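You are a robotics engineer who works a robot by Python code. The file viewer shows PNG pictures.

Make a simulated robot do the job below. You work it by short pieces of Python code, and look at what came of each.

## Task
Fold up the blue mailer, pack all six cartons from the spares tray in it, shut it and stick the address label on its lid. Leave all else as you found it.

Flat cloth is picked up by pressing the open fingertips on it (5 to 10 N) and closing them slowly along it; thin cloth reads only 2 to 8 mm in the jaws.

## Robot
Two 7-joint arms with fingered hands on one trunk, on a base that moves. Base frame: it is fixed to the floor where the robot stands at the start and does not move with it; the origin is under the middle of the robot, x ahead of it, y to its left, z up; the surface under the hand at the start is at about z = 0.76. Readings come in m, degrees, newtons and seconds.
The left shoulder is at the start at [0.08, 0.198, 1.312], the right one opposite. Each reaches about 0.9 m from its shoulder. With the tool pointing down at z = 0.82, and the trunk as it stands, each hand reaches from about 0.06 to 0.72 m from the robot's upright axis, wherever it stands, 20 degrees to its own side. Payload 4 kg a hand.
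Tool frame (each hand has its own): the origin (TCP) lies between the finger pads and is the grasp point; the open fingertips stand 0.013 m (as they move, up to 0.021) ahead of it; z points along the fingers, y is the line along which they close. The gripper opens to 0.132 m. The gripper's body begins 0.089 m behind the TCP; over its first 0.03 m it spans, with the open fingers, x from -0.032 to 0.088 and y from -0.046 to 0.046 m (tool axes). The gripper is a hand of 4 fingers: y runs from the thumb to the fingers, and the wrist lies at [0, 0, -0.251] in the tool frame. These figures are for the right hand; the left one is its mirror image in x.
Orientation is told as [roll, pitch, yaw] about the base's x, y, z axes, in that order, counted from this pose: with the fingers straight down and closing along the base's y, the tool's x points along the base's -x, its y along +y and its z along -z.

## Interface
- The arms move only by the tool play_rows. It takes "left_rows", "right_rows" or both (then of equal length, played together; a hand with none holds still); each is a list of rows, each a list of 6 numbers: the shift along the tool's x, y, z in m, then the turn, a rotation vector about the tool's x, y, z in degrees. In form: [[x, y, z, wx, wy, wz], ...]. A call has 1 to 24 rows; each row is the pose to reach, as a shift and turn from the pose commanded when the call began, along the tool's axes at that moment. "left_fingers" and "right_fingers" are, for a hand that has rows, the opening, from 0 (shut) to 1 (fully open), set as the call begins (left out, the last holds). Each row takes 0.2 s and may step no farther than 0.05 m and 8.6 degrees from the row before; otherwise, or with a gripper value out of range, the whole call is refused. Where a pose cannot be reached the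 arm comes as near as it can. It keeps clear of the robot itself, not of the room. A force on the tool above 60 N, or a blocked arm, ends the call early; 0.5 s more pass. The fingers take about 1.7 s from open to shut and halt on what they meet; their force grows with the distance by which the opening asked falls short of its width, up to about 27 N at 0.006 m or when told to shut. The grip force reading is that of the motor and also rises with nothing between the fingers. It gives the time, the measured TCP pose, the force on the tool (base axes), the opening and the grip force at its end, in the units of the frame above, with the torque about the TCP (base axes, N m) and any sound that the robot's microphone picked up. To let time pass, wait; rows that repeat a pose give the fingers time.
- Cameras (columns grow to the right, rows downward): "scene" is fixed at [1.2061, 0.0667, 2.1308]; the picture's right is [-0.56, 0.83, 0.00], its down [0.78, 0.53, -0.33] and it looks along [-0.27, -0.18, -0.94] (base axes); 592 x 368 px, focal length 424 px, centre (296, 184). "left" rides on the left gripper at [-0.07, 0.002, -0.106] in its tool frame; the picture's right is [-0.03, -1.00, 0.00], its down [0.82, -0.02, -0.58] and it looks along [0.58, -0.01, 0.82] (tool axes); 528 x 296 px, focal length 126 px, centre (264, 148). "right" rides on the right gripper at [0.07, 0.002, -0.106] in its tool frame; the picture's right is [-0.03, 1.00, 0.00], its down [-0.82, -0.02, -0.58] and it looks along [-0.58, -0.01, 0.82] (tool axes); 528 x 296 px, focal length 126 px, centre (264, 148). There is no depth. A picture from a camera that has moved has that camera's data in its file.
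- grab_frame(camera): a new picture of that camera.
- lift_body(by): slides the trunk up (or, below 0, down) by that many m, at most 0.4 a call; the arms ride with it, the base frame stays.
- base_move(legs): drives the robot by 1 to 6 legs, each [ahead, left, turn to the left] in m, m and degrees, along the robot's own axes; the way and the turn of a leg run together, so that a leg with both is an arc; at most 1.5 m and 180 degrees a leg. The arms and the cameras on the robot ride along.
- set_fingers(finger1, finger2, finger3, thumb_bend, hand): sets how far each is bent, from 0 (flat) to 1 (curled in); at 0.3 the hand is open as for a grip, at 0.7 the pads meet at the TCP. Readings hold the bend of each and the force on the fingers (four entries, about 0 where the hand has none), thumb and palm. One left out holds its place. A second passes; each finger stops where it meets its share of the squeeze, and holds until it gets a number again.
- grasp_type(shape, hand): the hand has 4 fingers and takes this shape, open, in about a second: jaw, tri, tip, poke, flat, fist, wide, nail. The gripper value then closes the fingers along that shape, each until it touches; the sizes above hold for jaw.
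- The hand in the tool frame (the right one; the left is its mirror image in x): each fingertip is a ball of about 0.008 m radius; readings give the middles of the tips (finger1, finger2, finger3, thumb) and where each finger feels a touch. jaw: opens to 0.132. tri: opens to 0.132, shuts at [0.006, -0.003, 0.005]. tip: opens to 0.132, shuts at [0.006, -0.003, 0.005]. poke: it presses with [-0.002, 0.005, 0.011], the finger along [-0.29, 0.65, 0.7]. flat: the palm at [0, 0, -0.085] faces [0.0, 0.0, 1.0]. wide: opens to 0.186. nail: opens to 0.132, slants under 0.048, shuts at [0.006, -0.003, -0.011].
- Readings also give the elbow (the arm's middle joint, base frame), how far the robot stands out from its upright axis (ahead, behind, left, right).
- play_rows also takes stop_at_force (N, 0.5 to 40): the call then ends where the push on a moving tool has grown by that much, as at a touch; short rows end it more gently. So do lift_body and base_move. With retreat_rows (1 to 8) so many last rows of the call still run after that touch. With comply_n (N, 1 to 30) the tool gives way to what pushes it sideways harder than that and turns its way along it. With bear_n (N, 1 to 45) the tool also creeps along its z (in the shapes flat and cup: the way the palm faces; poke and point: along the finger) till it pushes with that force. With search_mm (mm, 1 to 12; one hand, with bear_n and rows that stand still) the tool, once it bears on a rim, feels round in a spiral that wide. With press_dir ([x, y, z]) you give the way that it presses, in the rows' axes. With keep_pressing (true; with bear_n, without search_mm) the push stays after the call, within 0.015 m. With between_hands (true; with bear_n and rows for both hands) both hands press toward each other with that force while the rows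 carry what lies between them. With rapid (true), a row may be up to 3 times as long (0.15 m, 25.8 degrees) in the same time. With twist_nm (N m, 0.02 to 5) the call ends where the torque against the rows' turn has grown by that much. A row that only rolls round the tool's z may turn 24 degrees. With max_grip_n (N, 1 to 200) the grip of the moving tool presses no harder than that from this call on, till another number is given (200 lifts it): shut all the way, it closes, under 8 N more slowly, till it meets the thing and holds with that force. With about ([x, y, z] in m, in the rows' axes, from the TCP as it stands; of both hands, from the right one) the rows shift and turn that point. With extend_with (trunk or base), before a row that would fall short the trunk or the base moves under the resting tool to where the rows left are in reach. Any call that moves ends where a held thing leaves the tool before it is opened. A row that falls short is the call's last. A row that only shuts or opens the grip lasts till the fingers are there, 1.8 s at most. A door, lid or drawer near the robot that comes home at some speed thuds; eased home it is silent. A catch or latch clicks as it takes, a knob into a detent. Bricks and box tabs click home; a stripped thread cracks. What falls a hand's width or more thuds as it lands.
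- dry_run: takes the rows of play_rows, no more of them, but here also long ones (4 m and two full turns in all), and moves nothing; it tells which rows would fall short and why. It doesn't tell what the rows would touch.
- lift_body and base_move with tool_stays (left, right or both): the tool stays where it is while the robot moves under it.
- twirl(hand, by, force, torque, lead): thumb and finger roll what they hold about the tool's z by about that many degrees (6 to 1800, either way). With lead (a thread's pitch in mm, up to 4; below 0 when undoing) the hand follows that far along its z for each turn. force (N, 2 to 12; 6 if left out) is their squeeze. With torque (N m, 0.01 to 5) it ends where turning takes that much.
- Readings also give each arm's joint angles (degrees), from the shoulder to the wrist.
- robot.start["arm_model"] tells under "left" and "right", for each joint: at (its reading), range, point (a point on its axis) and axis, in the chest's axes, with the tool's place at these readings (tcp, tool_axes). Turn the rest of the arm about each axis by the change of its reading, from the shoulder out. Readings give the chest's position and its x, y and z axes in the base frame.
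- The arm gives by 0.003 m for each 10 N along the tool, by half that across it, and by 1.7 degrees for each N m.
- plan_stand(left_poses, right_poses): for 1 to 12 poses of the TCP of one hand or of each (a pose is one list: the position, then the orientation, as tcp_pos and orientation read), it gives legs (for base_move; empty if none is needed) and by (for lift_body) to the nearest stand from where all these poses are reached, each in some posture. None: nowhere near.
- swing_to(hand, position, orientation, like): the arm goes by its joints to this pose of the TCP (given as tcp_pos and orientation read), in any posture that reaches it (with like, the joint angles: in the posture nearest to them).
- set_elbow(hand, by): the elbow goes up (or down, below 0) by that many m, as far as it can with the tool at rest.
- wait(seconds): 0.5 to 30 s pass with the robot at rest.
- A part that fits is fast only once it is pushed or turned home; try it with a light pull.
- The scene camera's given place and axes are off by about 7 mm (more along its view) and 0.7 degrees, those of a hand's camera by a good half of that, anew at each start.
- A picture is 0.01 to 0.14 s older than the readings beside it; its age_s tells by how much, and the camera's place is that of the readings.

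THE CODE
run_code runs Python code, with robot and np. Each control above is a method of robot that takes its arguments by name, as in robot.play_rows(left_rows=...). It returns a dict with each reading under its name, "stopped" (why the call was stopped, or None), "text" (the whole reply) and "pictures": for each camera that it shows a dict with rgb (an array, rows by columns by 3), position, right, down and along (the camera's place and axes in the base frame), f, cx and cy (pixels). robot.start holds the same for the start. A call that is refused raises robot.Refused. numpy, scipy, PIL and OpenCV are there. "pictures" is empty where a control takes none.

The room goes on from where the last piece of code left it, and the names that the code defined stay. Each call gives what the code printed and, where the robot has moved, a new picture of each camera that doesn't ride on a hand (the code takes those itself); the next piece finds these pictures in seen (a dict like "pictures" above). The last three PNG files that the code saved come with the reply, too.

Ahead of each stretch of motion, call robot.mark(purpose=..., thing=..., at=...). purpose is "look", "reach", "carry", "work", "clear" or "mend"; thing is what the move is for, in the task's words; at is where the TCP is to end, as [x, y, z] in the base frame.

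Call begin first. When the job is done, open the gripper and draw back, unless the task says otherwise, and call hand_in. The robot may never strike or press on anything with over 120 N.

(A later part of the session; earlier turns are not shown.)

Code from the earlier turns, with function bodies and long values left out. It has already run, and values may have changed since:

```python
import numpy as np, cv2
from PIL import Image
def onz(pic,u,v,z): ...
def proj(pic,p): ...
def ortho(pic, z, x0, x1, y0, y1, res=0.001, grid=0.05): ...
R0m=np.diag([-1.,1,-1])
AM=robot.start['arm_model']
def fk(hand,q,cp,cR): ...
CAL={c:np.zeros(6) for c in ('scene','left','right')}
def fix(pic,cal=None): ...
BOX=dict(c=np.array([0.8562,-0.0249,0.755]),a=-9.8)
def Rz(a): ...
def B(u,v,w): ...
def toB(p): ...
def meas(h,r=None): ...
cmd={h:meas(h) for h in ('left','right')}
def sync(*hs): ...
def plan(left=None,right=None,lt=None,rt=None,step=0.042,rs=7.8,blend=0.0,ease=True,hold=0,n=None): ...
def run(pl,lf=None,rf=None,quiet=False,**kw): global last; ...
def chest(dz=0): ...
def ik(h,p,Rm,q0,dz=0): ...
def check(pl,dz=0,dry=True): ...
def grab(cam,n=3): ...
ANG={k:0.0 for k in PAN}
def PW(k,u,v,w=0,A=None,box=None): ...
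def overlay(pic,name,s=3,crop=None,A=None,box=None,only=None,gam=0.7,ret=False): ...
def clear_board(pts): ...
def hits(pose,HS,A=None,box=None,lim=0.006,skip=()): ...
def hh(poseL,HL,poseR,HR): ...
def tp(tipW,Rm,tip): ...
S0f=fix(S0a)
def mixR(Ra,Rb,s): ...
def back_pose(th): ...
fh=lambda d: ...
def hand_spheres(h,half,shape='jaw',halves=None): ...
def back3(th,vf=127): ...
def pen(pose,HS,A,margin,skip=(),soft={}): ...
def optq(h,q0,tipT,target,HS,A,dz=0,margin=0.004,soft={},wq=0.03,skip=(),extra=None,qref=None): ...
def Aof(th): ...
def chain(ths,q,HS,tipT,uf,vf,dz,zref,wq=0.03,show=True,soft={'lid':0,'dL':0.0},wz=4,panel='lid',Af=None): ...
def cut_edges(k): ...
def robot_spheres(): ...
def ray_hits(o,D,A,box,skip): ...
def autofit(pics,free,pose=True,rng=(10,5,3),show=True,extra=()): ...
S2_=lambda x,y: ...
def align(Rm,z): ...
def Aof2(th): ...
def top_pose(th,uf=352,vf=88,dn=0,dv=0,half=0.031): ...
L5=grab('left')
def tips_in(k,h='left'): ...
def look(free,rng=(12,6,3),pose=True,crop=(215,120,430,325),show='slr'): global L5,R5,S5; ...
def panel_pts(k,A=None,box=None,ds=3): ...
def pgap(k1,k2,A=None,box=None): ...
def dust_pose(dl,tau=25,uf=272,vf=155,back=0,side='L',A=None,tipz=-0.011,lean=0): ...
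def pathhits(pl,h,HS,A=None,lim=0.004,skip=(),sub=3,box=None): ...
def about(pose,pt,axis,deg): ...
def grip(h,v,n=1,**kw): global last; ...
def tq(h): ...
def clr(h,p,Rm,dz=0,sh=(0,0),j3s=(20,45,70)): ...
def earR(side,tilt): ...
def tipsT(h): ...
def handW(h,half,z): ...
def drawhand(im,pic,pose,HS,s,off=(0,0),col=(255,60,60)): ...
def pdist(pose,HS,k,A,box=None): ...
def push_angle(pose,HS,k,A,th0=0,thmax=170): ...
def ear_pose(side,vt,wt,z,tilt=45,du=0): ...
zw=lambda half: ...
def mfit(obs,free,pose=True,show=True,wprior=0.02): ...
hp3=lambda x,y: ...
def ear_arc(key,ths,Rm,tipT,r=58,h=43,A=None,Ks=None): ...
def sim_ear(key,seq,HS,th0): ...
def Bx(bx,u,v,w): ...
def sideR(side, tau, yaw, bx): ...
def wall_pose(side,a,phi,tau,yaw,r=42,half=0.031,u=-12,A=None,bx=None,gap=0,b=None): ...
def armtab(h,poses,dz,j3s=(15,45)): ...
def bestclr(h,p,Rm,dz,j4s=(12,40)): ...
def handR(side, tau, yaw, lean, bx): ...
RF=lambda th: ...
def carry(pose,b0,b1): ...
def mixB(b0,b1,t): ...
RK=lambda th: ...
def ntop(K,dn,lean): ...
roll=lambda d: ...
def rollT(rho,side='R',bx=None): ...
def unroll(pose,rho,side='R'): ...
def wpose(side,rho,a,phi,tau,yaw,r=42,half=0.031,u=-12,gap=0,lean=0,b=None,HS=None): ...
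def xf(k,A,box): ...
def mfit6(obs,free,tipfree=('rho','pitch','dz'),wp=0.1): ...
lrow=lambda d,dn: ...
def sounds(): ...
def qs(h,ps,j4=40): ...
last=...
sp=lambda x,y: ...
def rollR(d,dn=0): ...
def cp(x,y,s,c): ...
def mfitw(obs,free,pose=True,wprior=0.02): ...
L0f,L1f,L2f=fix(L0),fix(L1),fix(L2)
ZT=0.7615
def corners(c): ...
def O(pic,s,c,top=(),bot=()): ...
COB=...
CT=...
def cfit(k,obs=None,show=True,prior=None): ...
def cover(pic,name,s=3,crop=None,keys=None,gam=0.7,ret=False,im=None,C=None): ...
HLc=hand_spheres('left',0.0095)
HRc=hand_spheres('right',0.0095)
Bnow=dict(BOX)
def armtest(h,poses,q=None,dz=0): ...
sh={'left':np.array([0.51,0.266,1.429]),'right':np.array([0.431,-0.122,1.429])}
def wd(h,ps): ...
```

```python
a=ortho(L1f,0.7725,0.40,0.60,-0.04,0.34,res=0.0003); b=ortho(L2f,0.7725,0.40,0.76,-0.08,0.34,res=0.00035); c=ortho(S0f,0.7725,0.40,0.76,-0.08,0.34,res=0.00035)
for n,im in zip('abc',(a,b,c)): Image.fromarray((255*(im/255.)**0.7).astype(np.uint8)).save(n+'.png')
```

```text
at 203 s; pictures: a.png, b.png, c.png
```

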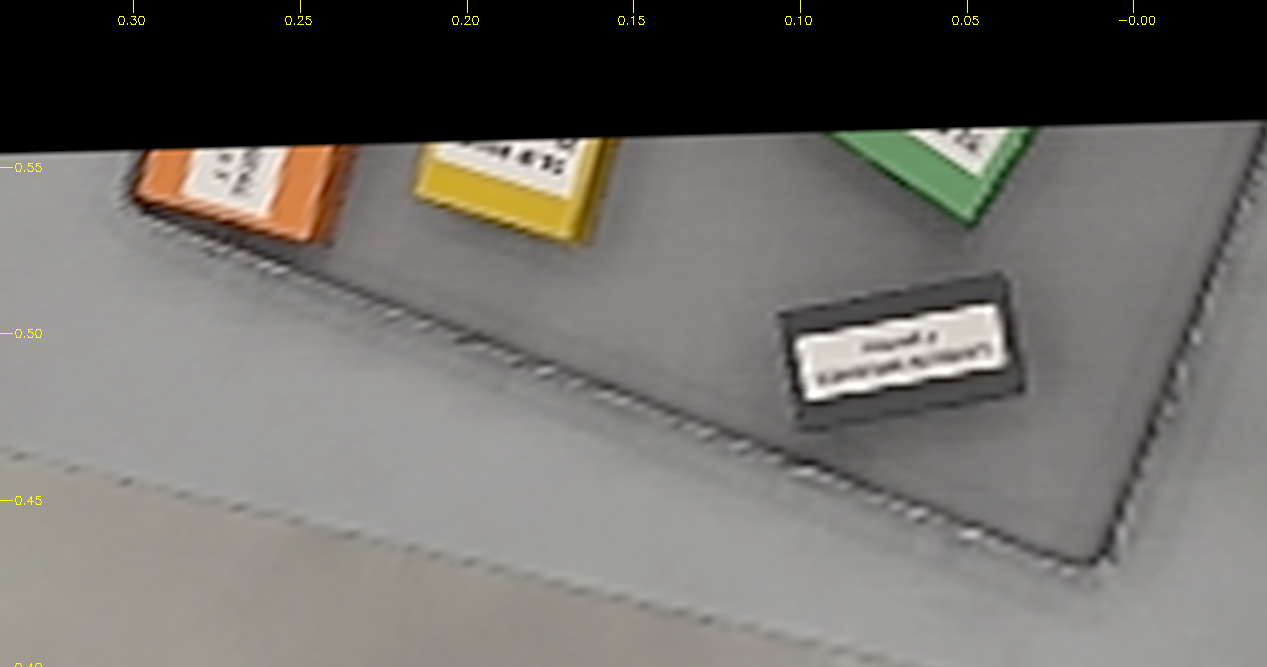

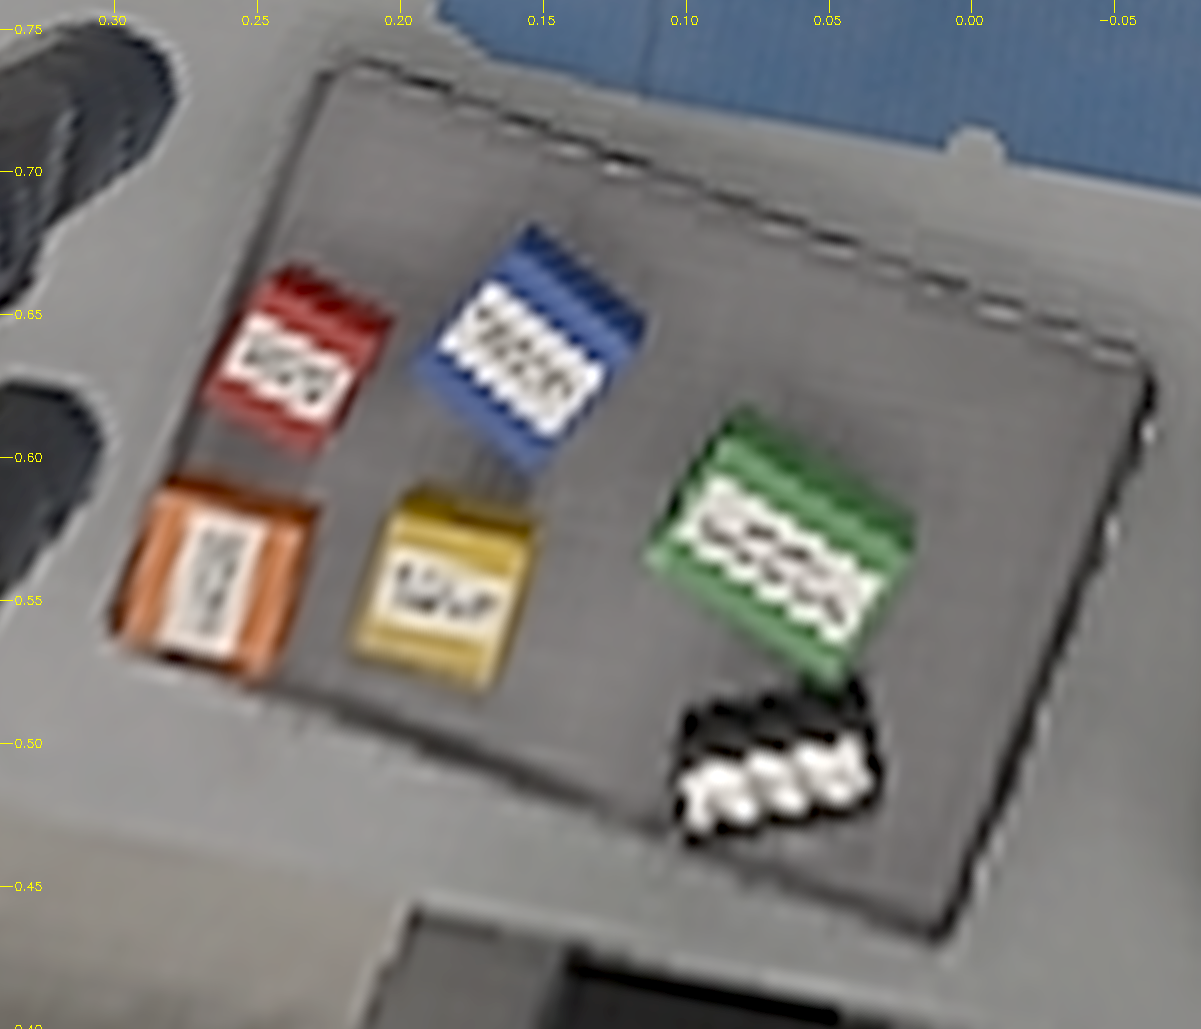

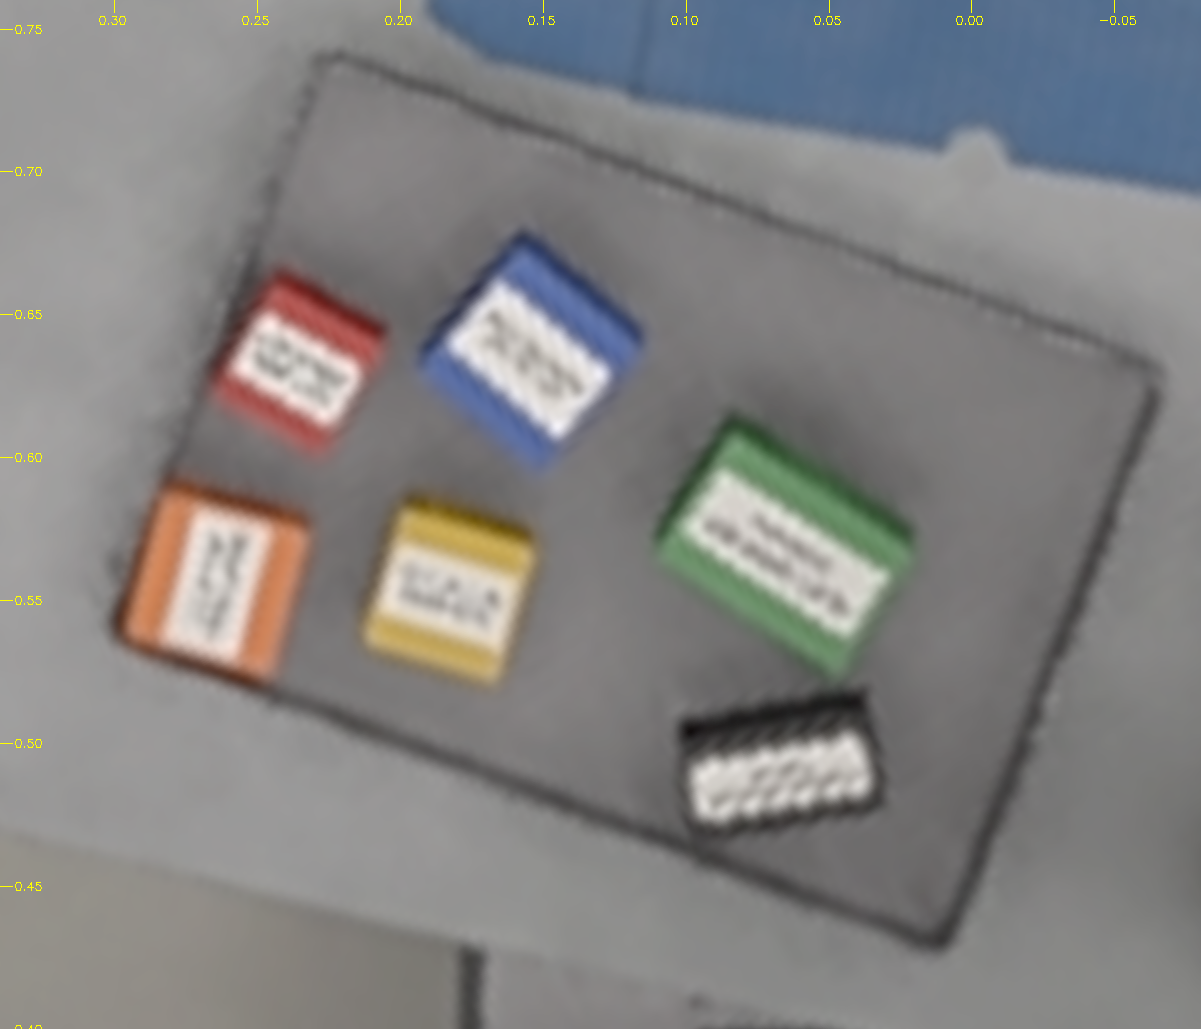

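```python
TR=np.array([[0.427,0.008],[0.537,0.304],[0.743,0.226],[0.633,-0.069]]); RIMZ=0.7725
def vR(az): return Rz(az-90)@R0m
def segd(P,a,b):
    d=b-a; t=np.clip((P-a)@d/(d@d),0,1); return np.linalg.norm(P-a-t[:,None]*d,axis=1)
def thits(pose,HS,keys=None,lim=0.008):
    Wp=pose[0]+HS[0]@pose[1].T; out={}
    d2=np.min([segd(Wp[:,:2],TR[i],TR[(i+1)%4]) for i in range(4)],0); d=np.hypot(np.maximum(d2-0.0013,0),np.maximum(Wp[:,2]-RIMZ,0))-HS[1]
    if d.min()<lim: out['rim']=(round(d.min()*1000,1),str(HS[2][d.argmin()]))
    for k in (CT if keys is None else keys):
        c=CT[k]; z0=c[6] if len(c)>6 else ZT; Q=(Wp-[c[0],c[1],z0+c[5]/2])@Rz(c[2]); d=np.linalg.norm(np.maximum(np.abs(Q)-np.array(c[3:6])/2,0),axis=1)-HS[1]
        if d.min()<lim: out[k]=(round(d.min()*1000,1),str(HS[2][d.argmin()]))
    return out
sync('left')
zg=ZT+0.0155
c=CT['blue']; gb=(np.array([c[0],c[1],zg]),vR(c[2]-90)); HB=handW('left',0.0415,0.005); print(thits(gb,HB))
hov=(gb[0]+[0,0,0.065],gb[1])
parkR=(B(0.02,-0.245,0.31),sideR('R',0,88,BOX))
# right lets go while the left rises off the wall
p0=meas('right')[0]
robot.mark(purpose='clear',thing='mailer',at=(cmd['left'][0]+[0,0,0.06]).tolist())
pl={'left':[(cmd['left'][0]+[0,0,z],cmd['left'][1]) for z in (0.006,0.02,0.04,0.058)],'right':[rollR(0,d) for d in (0.003,0.0012,0.001,0.001)]}
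run(pl,rf=0.04/0.132)
pl=plan(left=[(B(-0.10,0.118,0.125),mixR(cmd['left'][1],hov[1],0.3)),(hov[0]+[0.015,0,0.025],hov[1]),hov],right=[(cmd['right'][0]+[0,0,0.075],cmd['right'][1]),(B(-0.03,-0.20,0.24),parkR[1]),parkR],blend=0.025)
check(pl); HRo=hand_spheres('right',0.028); print(pathhits(pl,'left',HB,lim=0.01),pathhits(pl,'right',HRo,lim=0.01),min(hh(l,HB,r,HRo)[0] for l,r in zip(pl['left'],pl['right'])))
```

```text
{'yellow': (np.float64(6.0), 'f4.d'), 'blue': (np.float64(5.1), 'f1.tip')}
t 204.7 stopped: None | chest z 1.4252 |  []
  left B [-0.0332  0.1236  0.1006] err mm [1.1 0.1 0.1] 0.1deg F_B [ 0.2 -0.5  0.2] open 0.0388 gf 0.1 ff [0.0, 0.0, 0.0, 0.0, 0.0, 0.0] q [-4.4, -17.6, 32.9, 81.4, 40.4, -119.9, -26.9]
  right B [-0.0842 -0.0445  0.0453] err mm [-0.8 -0.3 -1.1] 0.2deg F_B [-0.6  1.5  0.4] open 0.0391 gf 0.1 ff [0.0, 0.1, 0.0, 0.1, 0.0, 0.0] q [-26.2, -13.2, 51.6, 40.1, 33.7, -92.5, -147.2]
  board clearance 0.040
left 10 rows; ik err [0.002 0.001 0.199] q end [ -31.  -50.   36.  101.   33. -105.   36.]
right 10 rows; ik err [0.002 0.001 0.051] q end [  -4.    9.   72.   26.   51. -136. -141.]
every row is in reach
left fingertips at the last pose, as now bent (base frame): [[0.649, 0.122, 0.837], [0.671, 0.151, 0.837], [0.63, 0.184, 0.837], [0.607, 0.156, 0.837]]
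right fingertips at the last pose, as now bent (base frame): [[0.904, -0.204, 1.066], [0.902, -0.168, 1.066], [0.956, -0.164, 1.066], [0.958, -0.201, 1.066]]
{} {} 60.2
at 205 s; pictures: scene
```

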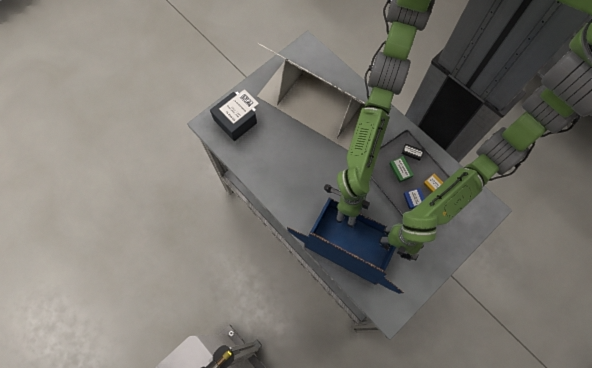

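```python
robot.mark(purpose='reach',thing='blue carton',at=gb[0].tolist())
run(pl,lf=0.067/0.186); look(None,crop=(270,130,480,310),show='sr'); cover(L5,'l.png'); print(np.round(tipsT('left'),4))
```

```text
t 207.2 stopped: None | chest z 1.4283 |  []
  left B [-0.2303  0.1247  0.0799] err mm [ 2.   0.  -0.6] 0.4deg F_B [-0.1  0.6 -0.2] open 0.066 gf 0.1 ff [0.0, 0.0, 0.1, 0.2, 0.0, 0.0] q [-29.7, -48.6, 33.2, 102.4, 33.6, -105.4, 35.1]
  right B [ 0.0191 -0.2452  0.3093] err mm [-0.9 -0.2 -0.7] 0.1deg F_B [0.4 0.5 0.6] open 0.0405 gf 0.1 ff [0.1, 0.0, 0.1, 0.1, 0.0, 0.0] q [-4.3, 8.3, 72.1, 26.6, 50.9, -135.8, -140.9]
  board clearance 0.191
[[-0.0186  0.0408  0.0048]
 [ 0.0177  0.0413  0.0051]
 [ 0.0179 -0.0407  0.0051]
 [-0.0175 -0.0409  0.0043]]
at 207 s; pictures: scene, s.png, r.png, l.png
```

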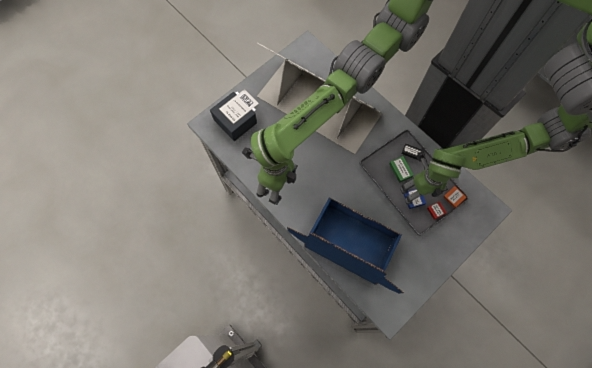

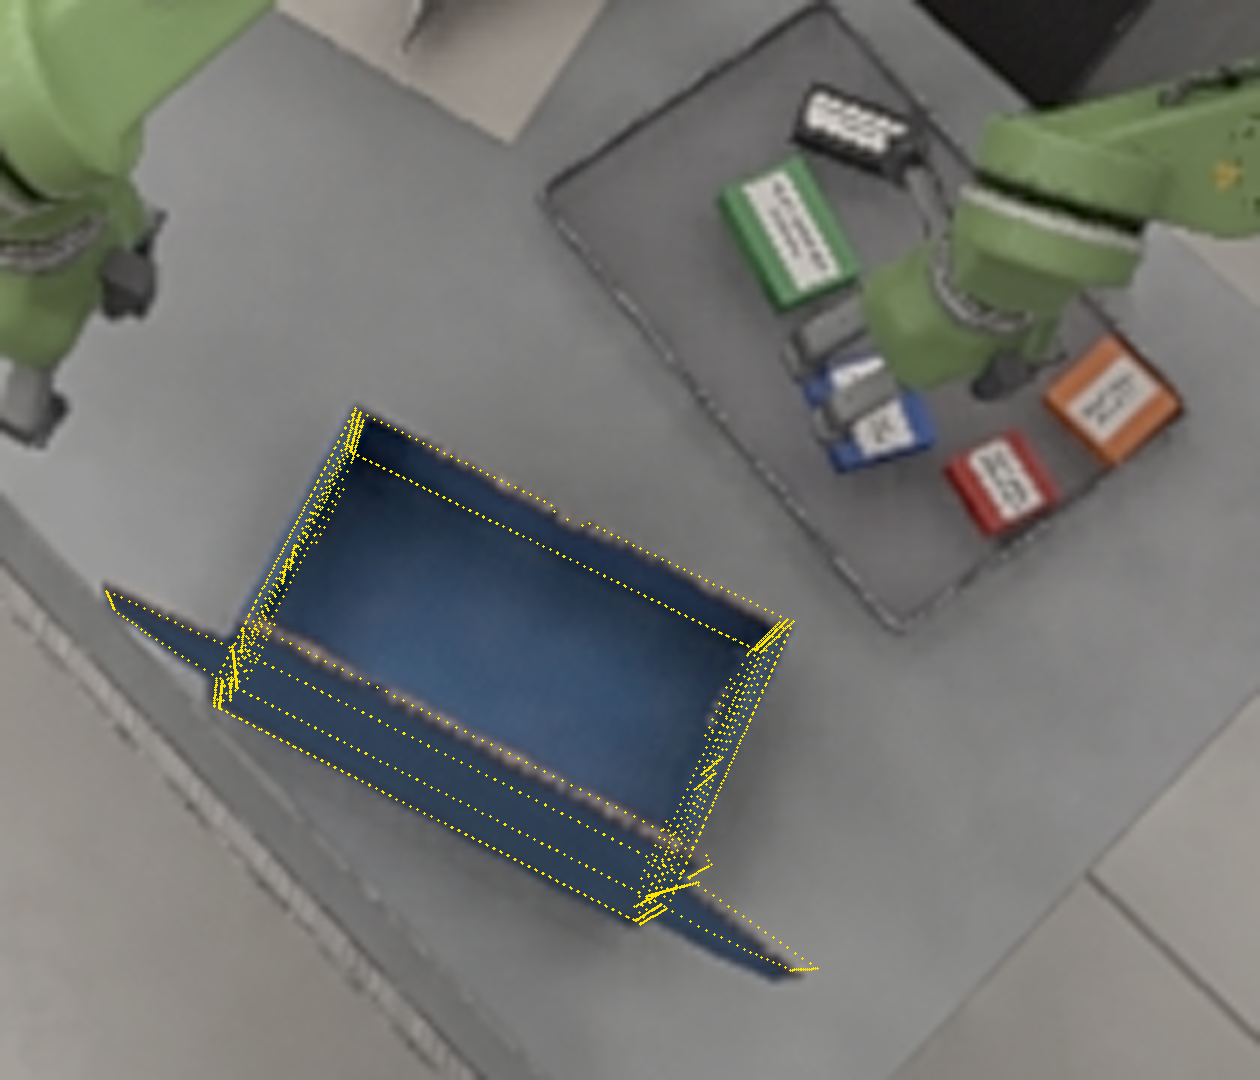

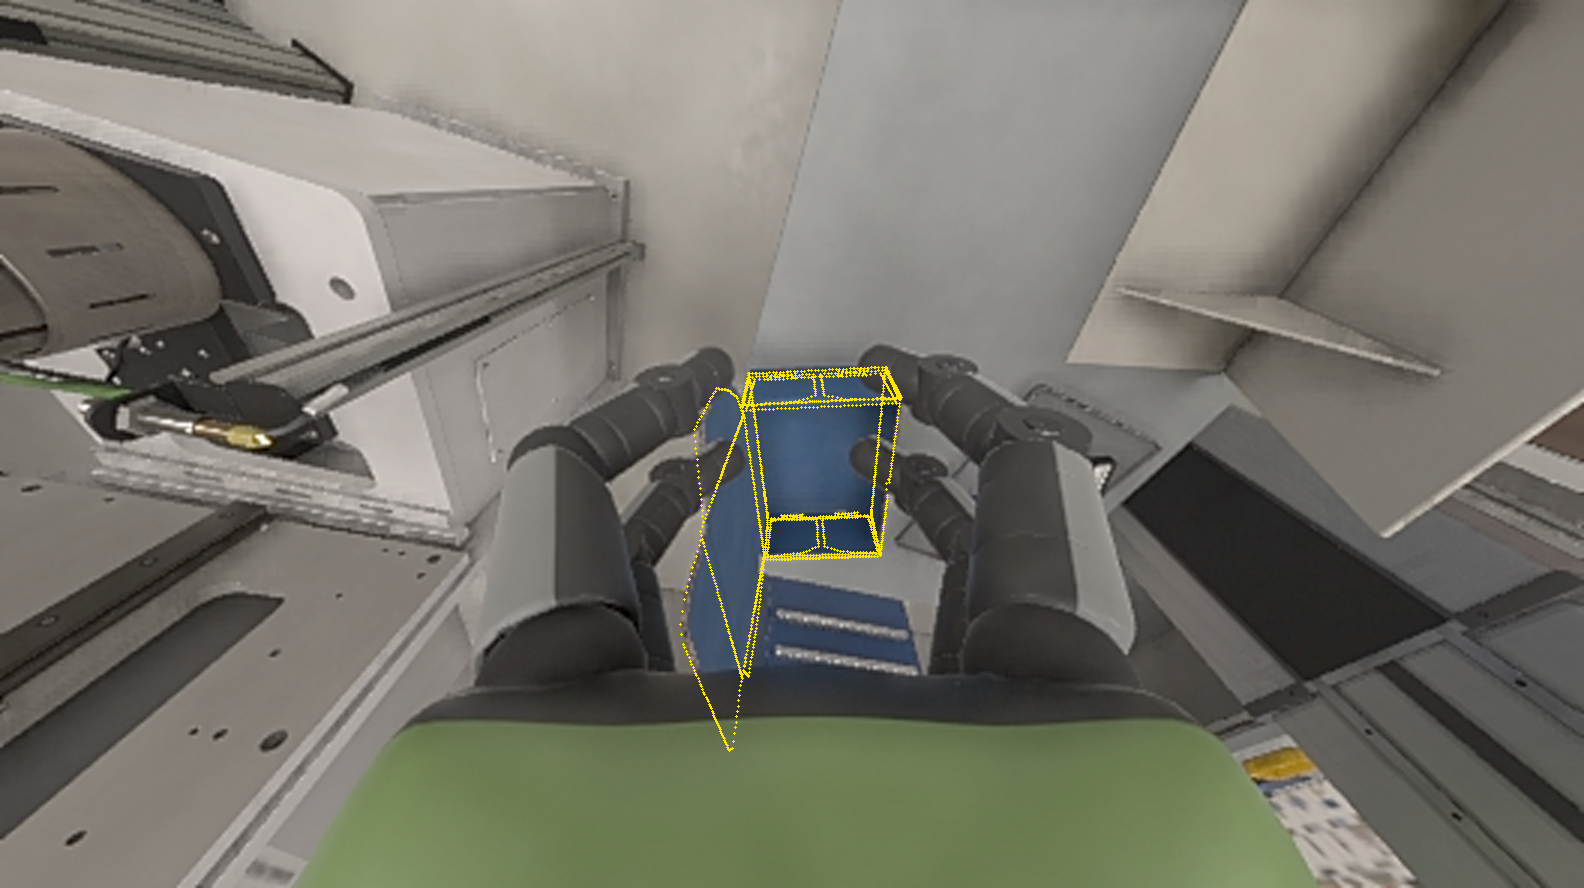

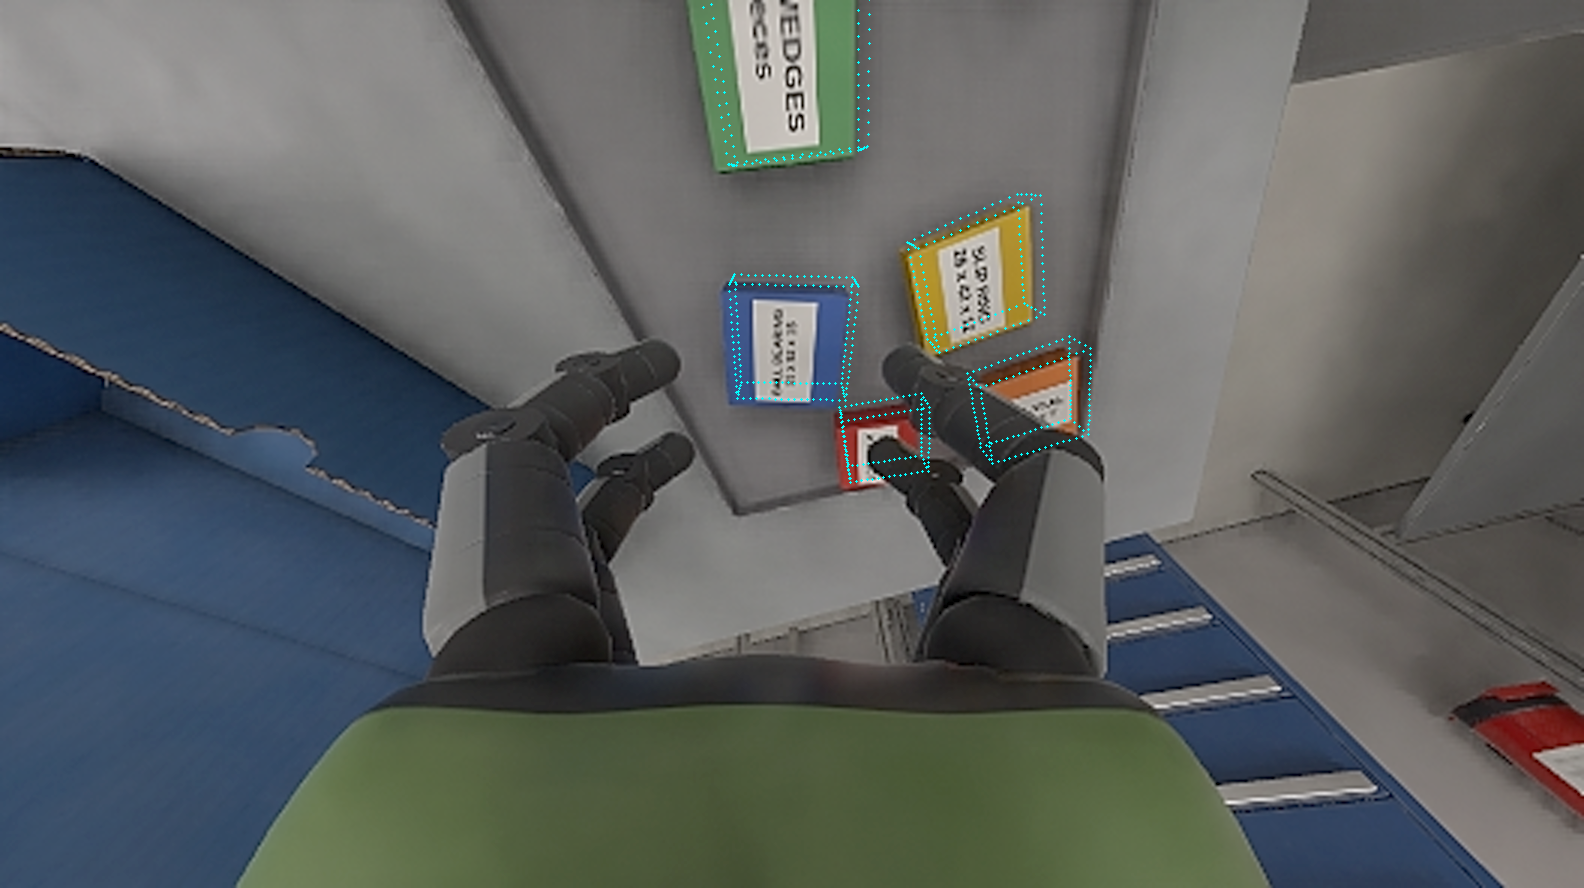

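```python
def tipover(pic,h,im,s,c):
    p,Rm=meas(h)
    for t in tipsT(h):
        P=p+Rm@t; x,y=(proj(pic,P)-c)*s; r=pic['f']*0.008/((P-pic['position'])@pic['along'])*s; cv2.circle(im,(int(x),int(y)),int(r),(255,0,255),1)
    return im
cr=(190,30,380,180); im=cover(L5,None,8,cr,ret=True); tipover(L5,'left',im,8,cr[:2])
for i in range(4):
    for z in (RIMZ,):
        Q=np.c_[np.linspace(TR[i],TR[(i+1)%4],80),np.full(80,z)]; ok=(Q-L5['position'])@L5['along']>0.01
        for x,y in (proj(L5,Q[ok])-cr[:2])*8: cv2.circle(im,(int(x),int(y)),1,(255,255,0),-1)
Image.fromarray(im).save('a.png'); overlay(L5,'b.png',6,(0,30,180,200)); print(CAL)
```

```text
{'scene': array([-0.0047, -0.001 , -0.0031, -0.0001, -0.0035,  0.0008]), 'left': array([ 0.0033,  0.0023, -0.0027, -0.004 ,  0.0008,  0.0028]), 'right': array([-0.0042,  0.0017, -0.0006, -0.001 ,  0.0067, -0.007 ])}
at 207 s; pictures: a.png, b.png
```

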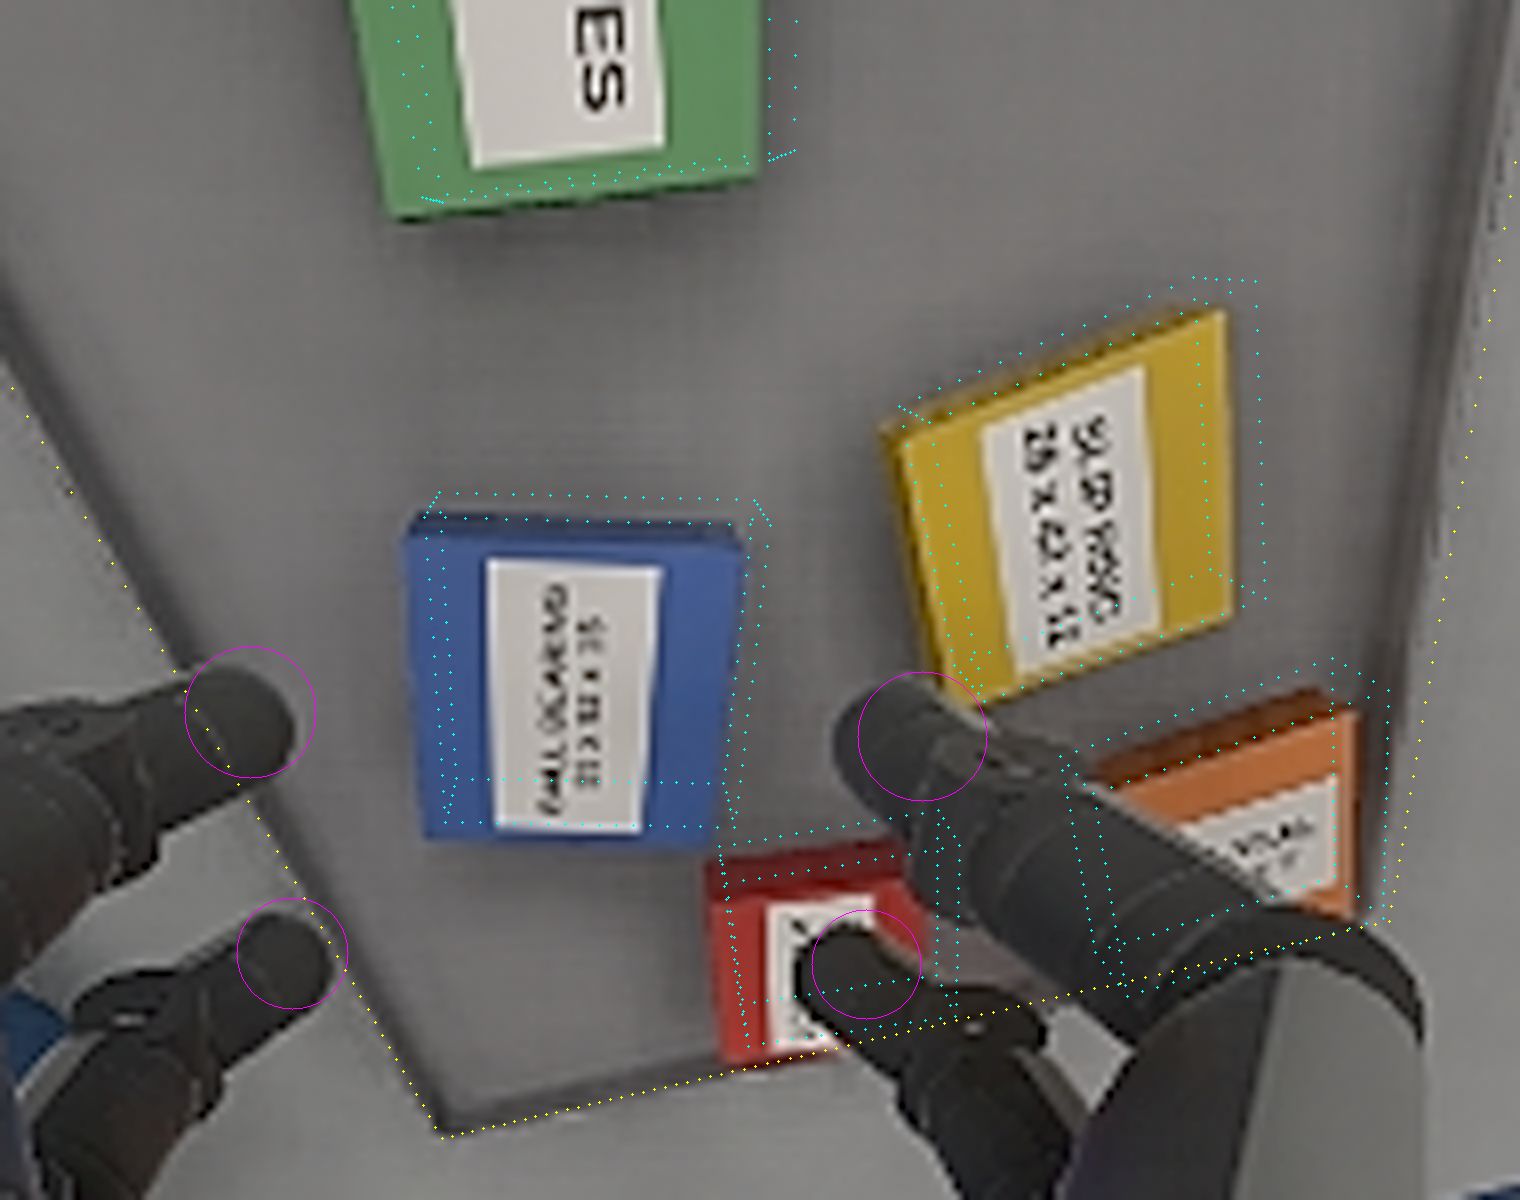

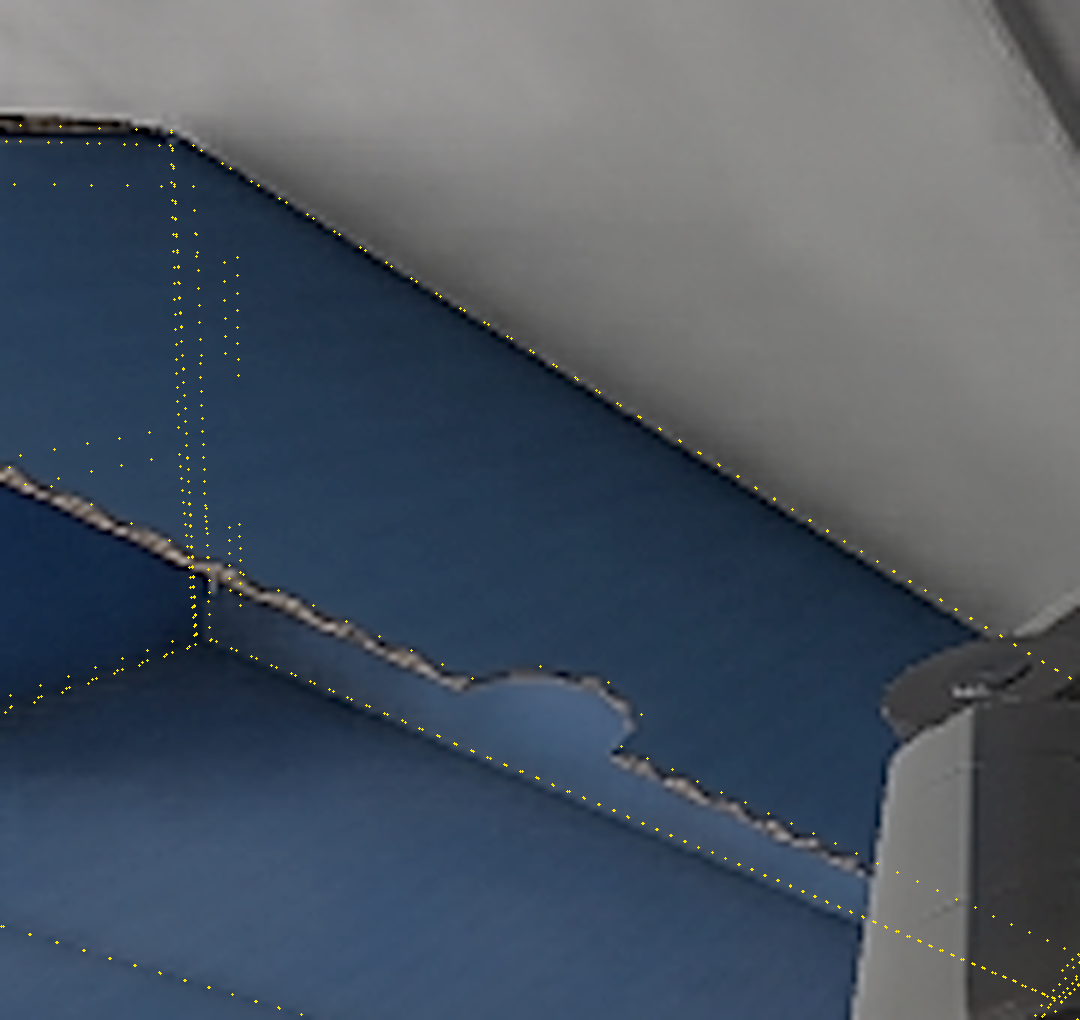

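```python
CAL['left']=CAL['left']+np.array([0.0024,-0.0006,0,0,0,0]); LA=fix(L5)
sA=(LA,8,(190,30))
new={'blue':O(*sA,[(402,540),(745,548),(710,850),(424,840)],[(418,513),(733,521)]),'yellow':O(*sA,[(900,445),(1228,308),(1235,618),(965,712)],[(877,428)]),'green':O(*sA,[(388,215),(762,172)]),'red':O(*sA,[(706,895),(722,1068)],[(705,862)]),'orange':O(*sA,[(1360,710)],[(1320,688)])}
old={k:v.copy() for k,v in CT.items()}
for k,ob in new.items():
    c0=CT[k]; C=corners(c0); d=[]
    for pic,px,o in ob:
        i=o+np.argmin(np.linalg.norm(proj(pic,C[o:o+4])-px,axis=1)); d.append((onz(pic,*px,C[i][2])-C[i])[:2]*1000)
    print(k,np.round(d,1).tolist(),np.mean(d,0).round(1))
```

```text
blue [[3.0, 1.3], [3.0, 1.4], [4.3, 2.1], [3.7, 1.2], [3.0, 1.2], [2.7, 1.6]] [3.3 1.5]
yellow [[2.9, 1.0], [2.1, 1.7], [3.0, 1.0], [1.5, 0.6], [2.4, 1.6]] [2.4 1.2]
green [[2.8, -0.4], [2.5, 0.3]] [ 2.6 -0. ]
red [[2.7, 0.5], [6.2, 2.7], [2.3, 2.2]] [3.7 1.8]
orange [[3.0, 1.6], [1.5, 5.6]] [2.2 3.6]
at 207 s; pictures: none, as the robot has not moved
```

```python
for k in CT: CT[k][:2]+=[0.003,0.0014]
TR=TR+[0.003,0.0014]
def eL(): return meas('left')[0]-cmd['left'][0]
c=CT['blue']; gb=(np.array([c[0],c[1],zg])-eL()*[1,1,0],vR(c[2]-90))
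pl={'left':[(gb[0]+[0,0,z],gb[1]) for z in (0.045,0.02,0.005,0)]}
robot.mark(purpose='reach',thing='blue carton',at=gb[0].tolist())
run(pl); grip('left',0,1,max_grip_n=10); print(meas('left')[0],np.round(tipsT('left'),4)); L5=grab('left'); cover(L5,'l.png')
```

```text
t 208.3 stopped: None | chest z 1.4265 |  []
  left B [-0.2293  0.125   0.0172] err mm [ 2.  -0.7  1.7] 0.3deg F_B [-0.2 -0.8  5.9] open 0.0659 gf 0.1 ff [0.3, 2.9, 1.9, 0.0, 0.0, 0.0] q [-29.1, -41.8, 26.4, 92.9, 27.8, -92.4, 28.6]
t 210.0 stopped: None | chest z 1.4264 |  []
  left B [-0.2293  0.1249  0.017 ] err mm [ 2.  -0.8  1.5] 0.5deg F_B [ 0.7 -0.8  4.7] open 0.0525 gf 9.7 ff [9.5, 9.3, 10.0, 0.0, 7.7, 0.0] q [-29.0, -41.8, 26.4, 92.9, 27.9, -92.4, 28.5]
[0.6409 0.1546 0.7785] [[-0.0182  0.033   0.0044]
 [ 0.0181  0.0332  0.0049]
 [ 0.0185 -0.0338  0.0048]
 [-0.0176 -0.034   0.0045]]
at 210 s; pictures: scene, l.png
```

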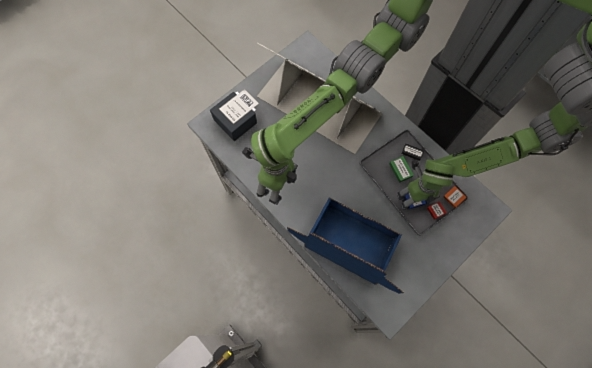

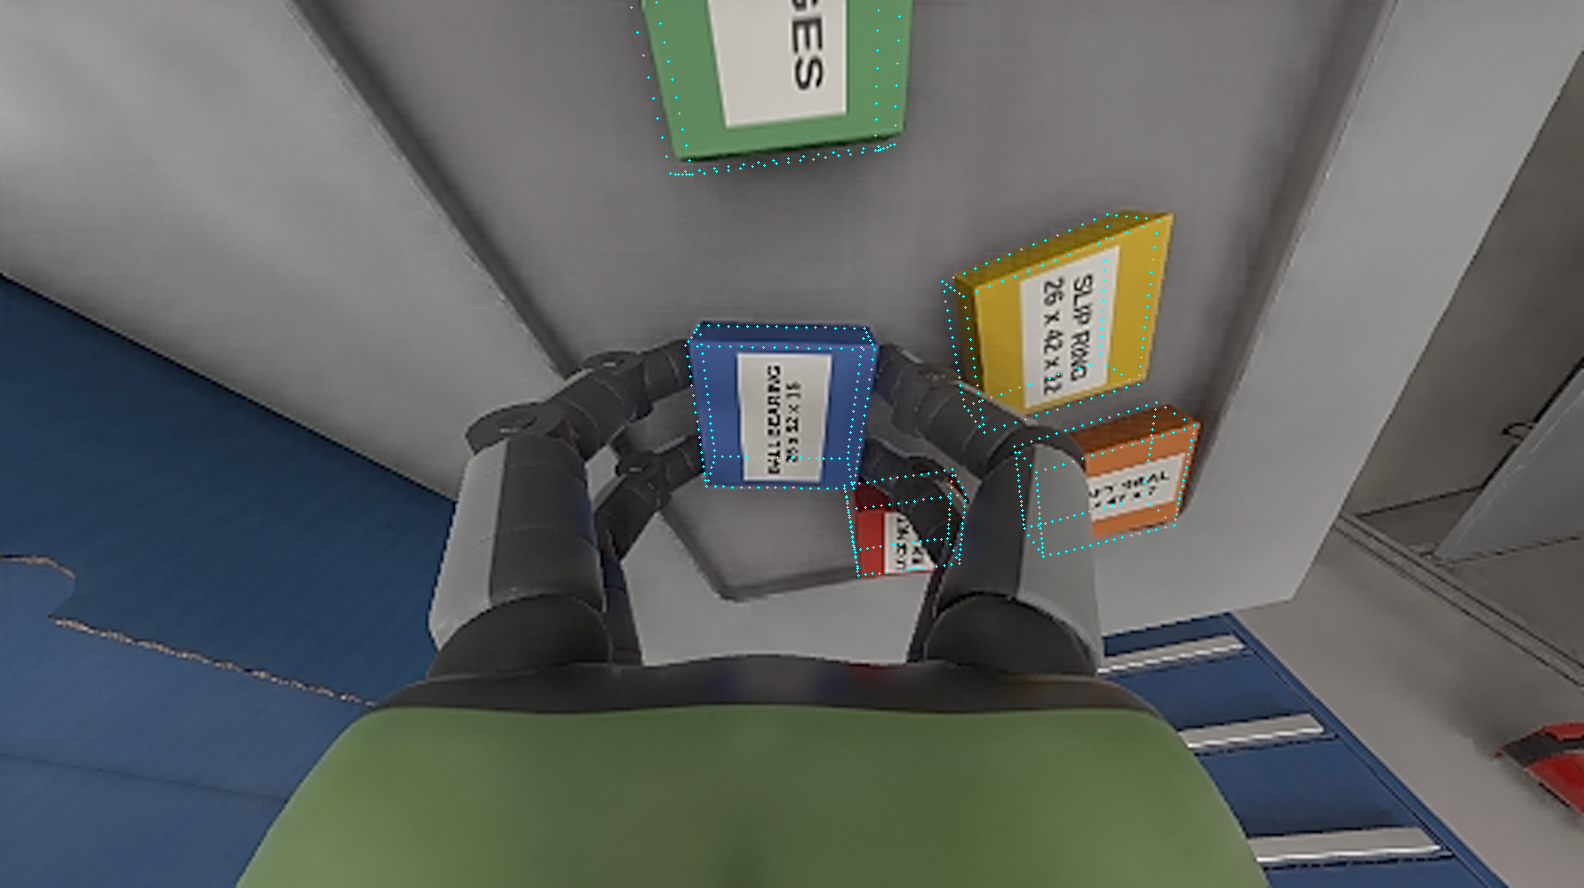

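```python
LB=L5; ZT=0.766; RIMZ=0.777
sB=(LB,3,(0,0))
newB={'green':O(*sB,[(676,158),(904,132)]),'yellow':O(*sB,[(972,288),(1173,214),(1143,379)],[(953,277),(1125,211)]),'orange':O(*sB,[(1200,424),(1178,521)],[(1165,405)]),'red':O(*sB,[(858,574)])}
for k in CT:
    ob=COB[k]+new.get(k,[])*2+newB.get(k,[])*2; cfit(k,ob); COB[k]=ob
def with_load(HS,c,dz=0.0125):
    Lx,Wy=c[3],c[4]; P=[[sx*Lx/2,sy*Wy/2,dz] for sx in (-1,0,1) for sy in (-1,0,1)]
    return np.vstack([HS[0],P]),np.r_[HS[1],[0.0005]*9],np.r_[HS[2],['load']*9]
def carry_plan(pl_pose,zc=0.872):
    p0,R0=cmd['left']; p1,R1=pl_pose; a=np.array([p0[0],p0[1],0]); b=np.array([p1[0],p1[1],0]); d=(b-a)/np.linalg.norm(b-a)
    return plan(left=[(a+[0,0,0.835]+d*0.004,R0),(a+[0,0,zc]+d*0.06,mixR(R0,R1,0.3)),(b+[0,0,zc+0.004]-d*0.035,R1),(b+[0,0,max(0.845,p1[2]+0.04)],R1),pl_pose],blend=0.022,step=0.04)
Rp=vR(BOX['a']); pb=(B(0.003,0.0135,0.015),Rp)
pl=carry_plan(pb); HS=with_load(handW('left',0.034,0.005),CT['blue']); print(pathhits(pl,'left',HS,lim=0.014,skip=('table','base'))); check(pl)
print([np.round(toB(p)*1000).astype(int).tolist() for p,_ in pl['left']])
```

```text
green [ 0.5732  0.0663 57.6143  0.0761  0.0507  0.0186] [0.6 1.3 2.3 0.8 0.6 0.9 0.1 0.8 1.1 0.2 0.7 0.7 0.4 0.1 0.5 0.4 1.4 1.9 0.2 0.7 1.4 0.7 1.4 1.7 0.5 1.7 0.5]
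black [ 0.4936  0.0683 99.8347  0.0673  0.0351  0.0143] [0.3 1.1 1.7 1.3 1.2 1.4 1.5 0.6 0.6 1.  0.1 0.5 2.1 0.9 1.9 2.9 0.3 0.9 1.3 0.9 0.5 0.7 0.4 0.4]
yellow [ 0.5569  0.183  73.8391  0.048   0.0474  0.0143] [1.4 1.4 1.1 0.7 1.3 1.4 0.7 1.8 1.3 1.6 0.7 1.3 0.8 1.2 1.7 1.4 1.2 1.4 0.4 1.2 1.4 1.2 1.4 0.4 1.2 0.9 1.  0.3 0.7 0.3 0.9 1.  0.3 0.7 0.3]
blue [ 0.6401  0.1539 50.1105  0.0545  0.0548  0.019 ] [0.2 0.9 0.5 0.4 1.  0.7 0.3 1.3 0.9 0.  0.9 1.3 0.4 0.  0.4 0.2 0.3 0.2 0.4 0.  0.4 0.2 0.3 0.2]
red [ 0.6342  0.2349 61.8967  0.0445  0.0475  0.0133] [1.2 0.4 1.  0.8 1.2 0.7 0.3 2.1 0.9 1.1 0.4 2.6 0.2 2.  0.6 0.2 2.  0.6 0.9 0.9]
orange [  0.5597   0.2631 -14.3113   0.051    0.0521   0.013 ] [1.5 1.1 0.7 0.5 1.5 0.5 0.6 1.1 1.4 0.8 0.5 0.6 2.7 2.1 1.  1.3 1.  1.3 0.3 0.2 0.8 0.3 0.2 0.8]
{'K/f1.p': (13.9, 11), 'K/f2.p': (13.9, 11), 'lid/f1.p': (14.0, 11), 'lid/f2.p': (14.0, 11)}
left 12 rows; ik err [0.003 0.001 0.2  ] q end [-16.   6.  22.  50.  28. -93.  62.]
every row is in reach
left fingertips at the last pose, as now bent (base frame): [[0.921, 0.056, 0.771], [0.916, 0.091, 0.771], [0.85, 0.084, 0.771], [0.854, 0.048, 0.771]]
[[-230, 125, 39], [-224, 122, 73], [-198, 110, 95], [-170, 97, 110], [-138, 81, 112], [-104, 65, 112], [-71, 49, 113], [-38, 33, 114], [-10, 19, 96], [3, 14, 62], [3, 13, 31], [3, 13, 15]]
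at 210 s; pictures: scene
```

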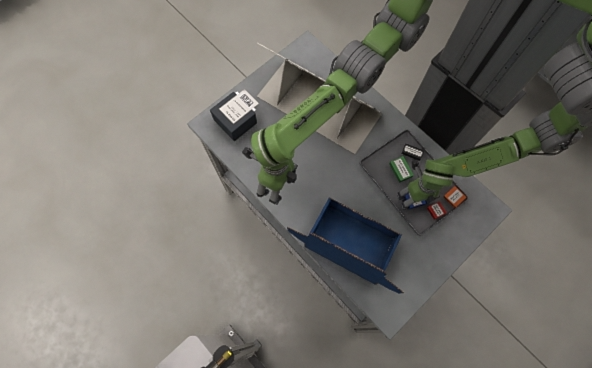

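```python
def soft(pl,h='left',dz=0.004):
    e=pl[h][-1]; pl[h]=pl[h][:-1]+[(e[0]+[0,0,dz],e[1]),e]; return pl
robot.mark(purpose='carry',thing='blue carton',at=pb[0].tolist())
run(soft(pl)); print(meas('left')[0]); look(None,crop=(270,130,480,310),show='l')
```

```text
t 212.9 stopped: None | chest z 1.4247 |  []
  left B [0.0034 0.0149 0.0161] err mm [0.4 1.4 1.1] 0.5deg F_B [-0.6 -0.5  1.1] open 0.0524 gf 10.6 ff [8.5, 9.8, 8.9, 0.1, 8.1, 0.0] q [-15.9, 5.0, 24.1, 49.2, 28.4, -93.7, 62.1]
[0.8845 0.0716 0.7776]
at 213 s; pictures: scene, l.png
```

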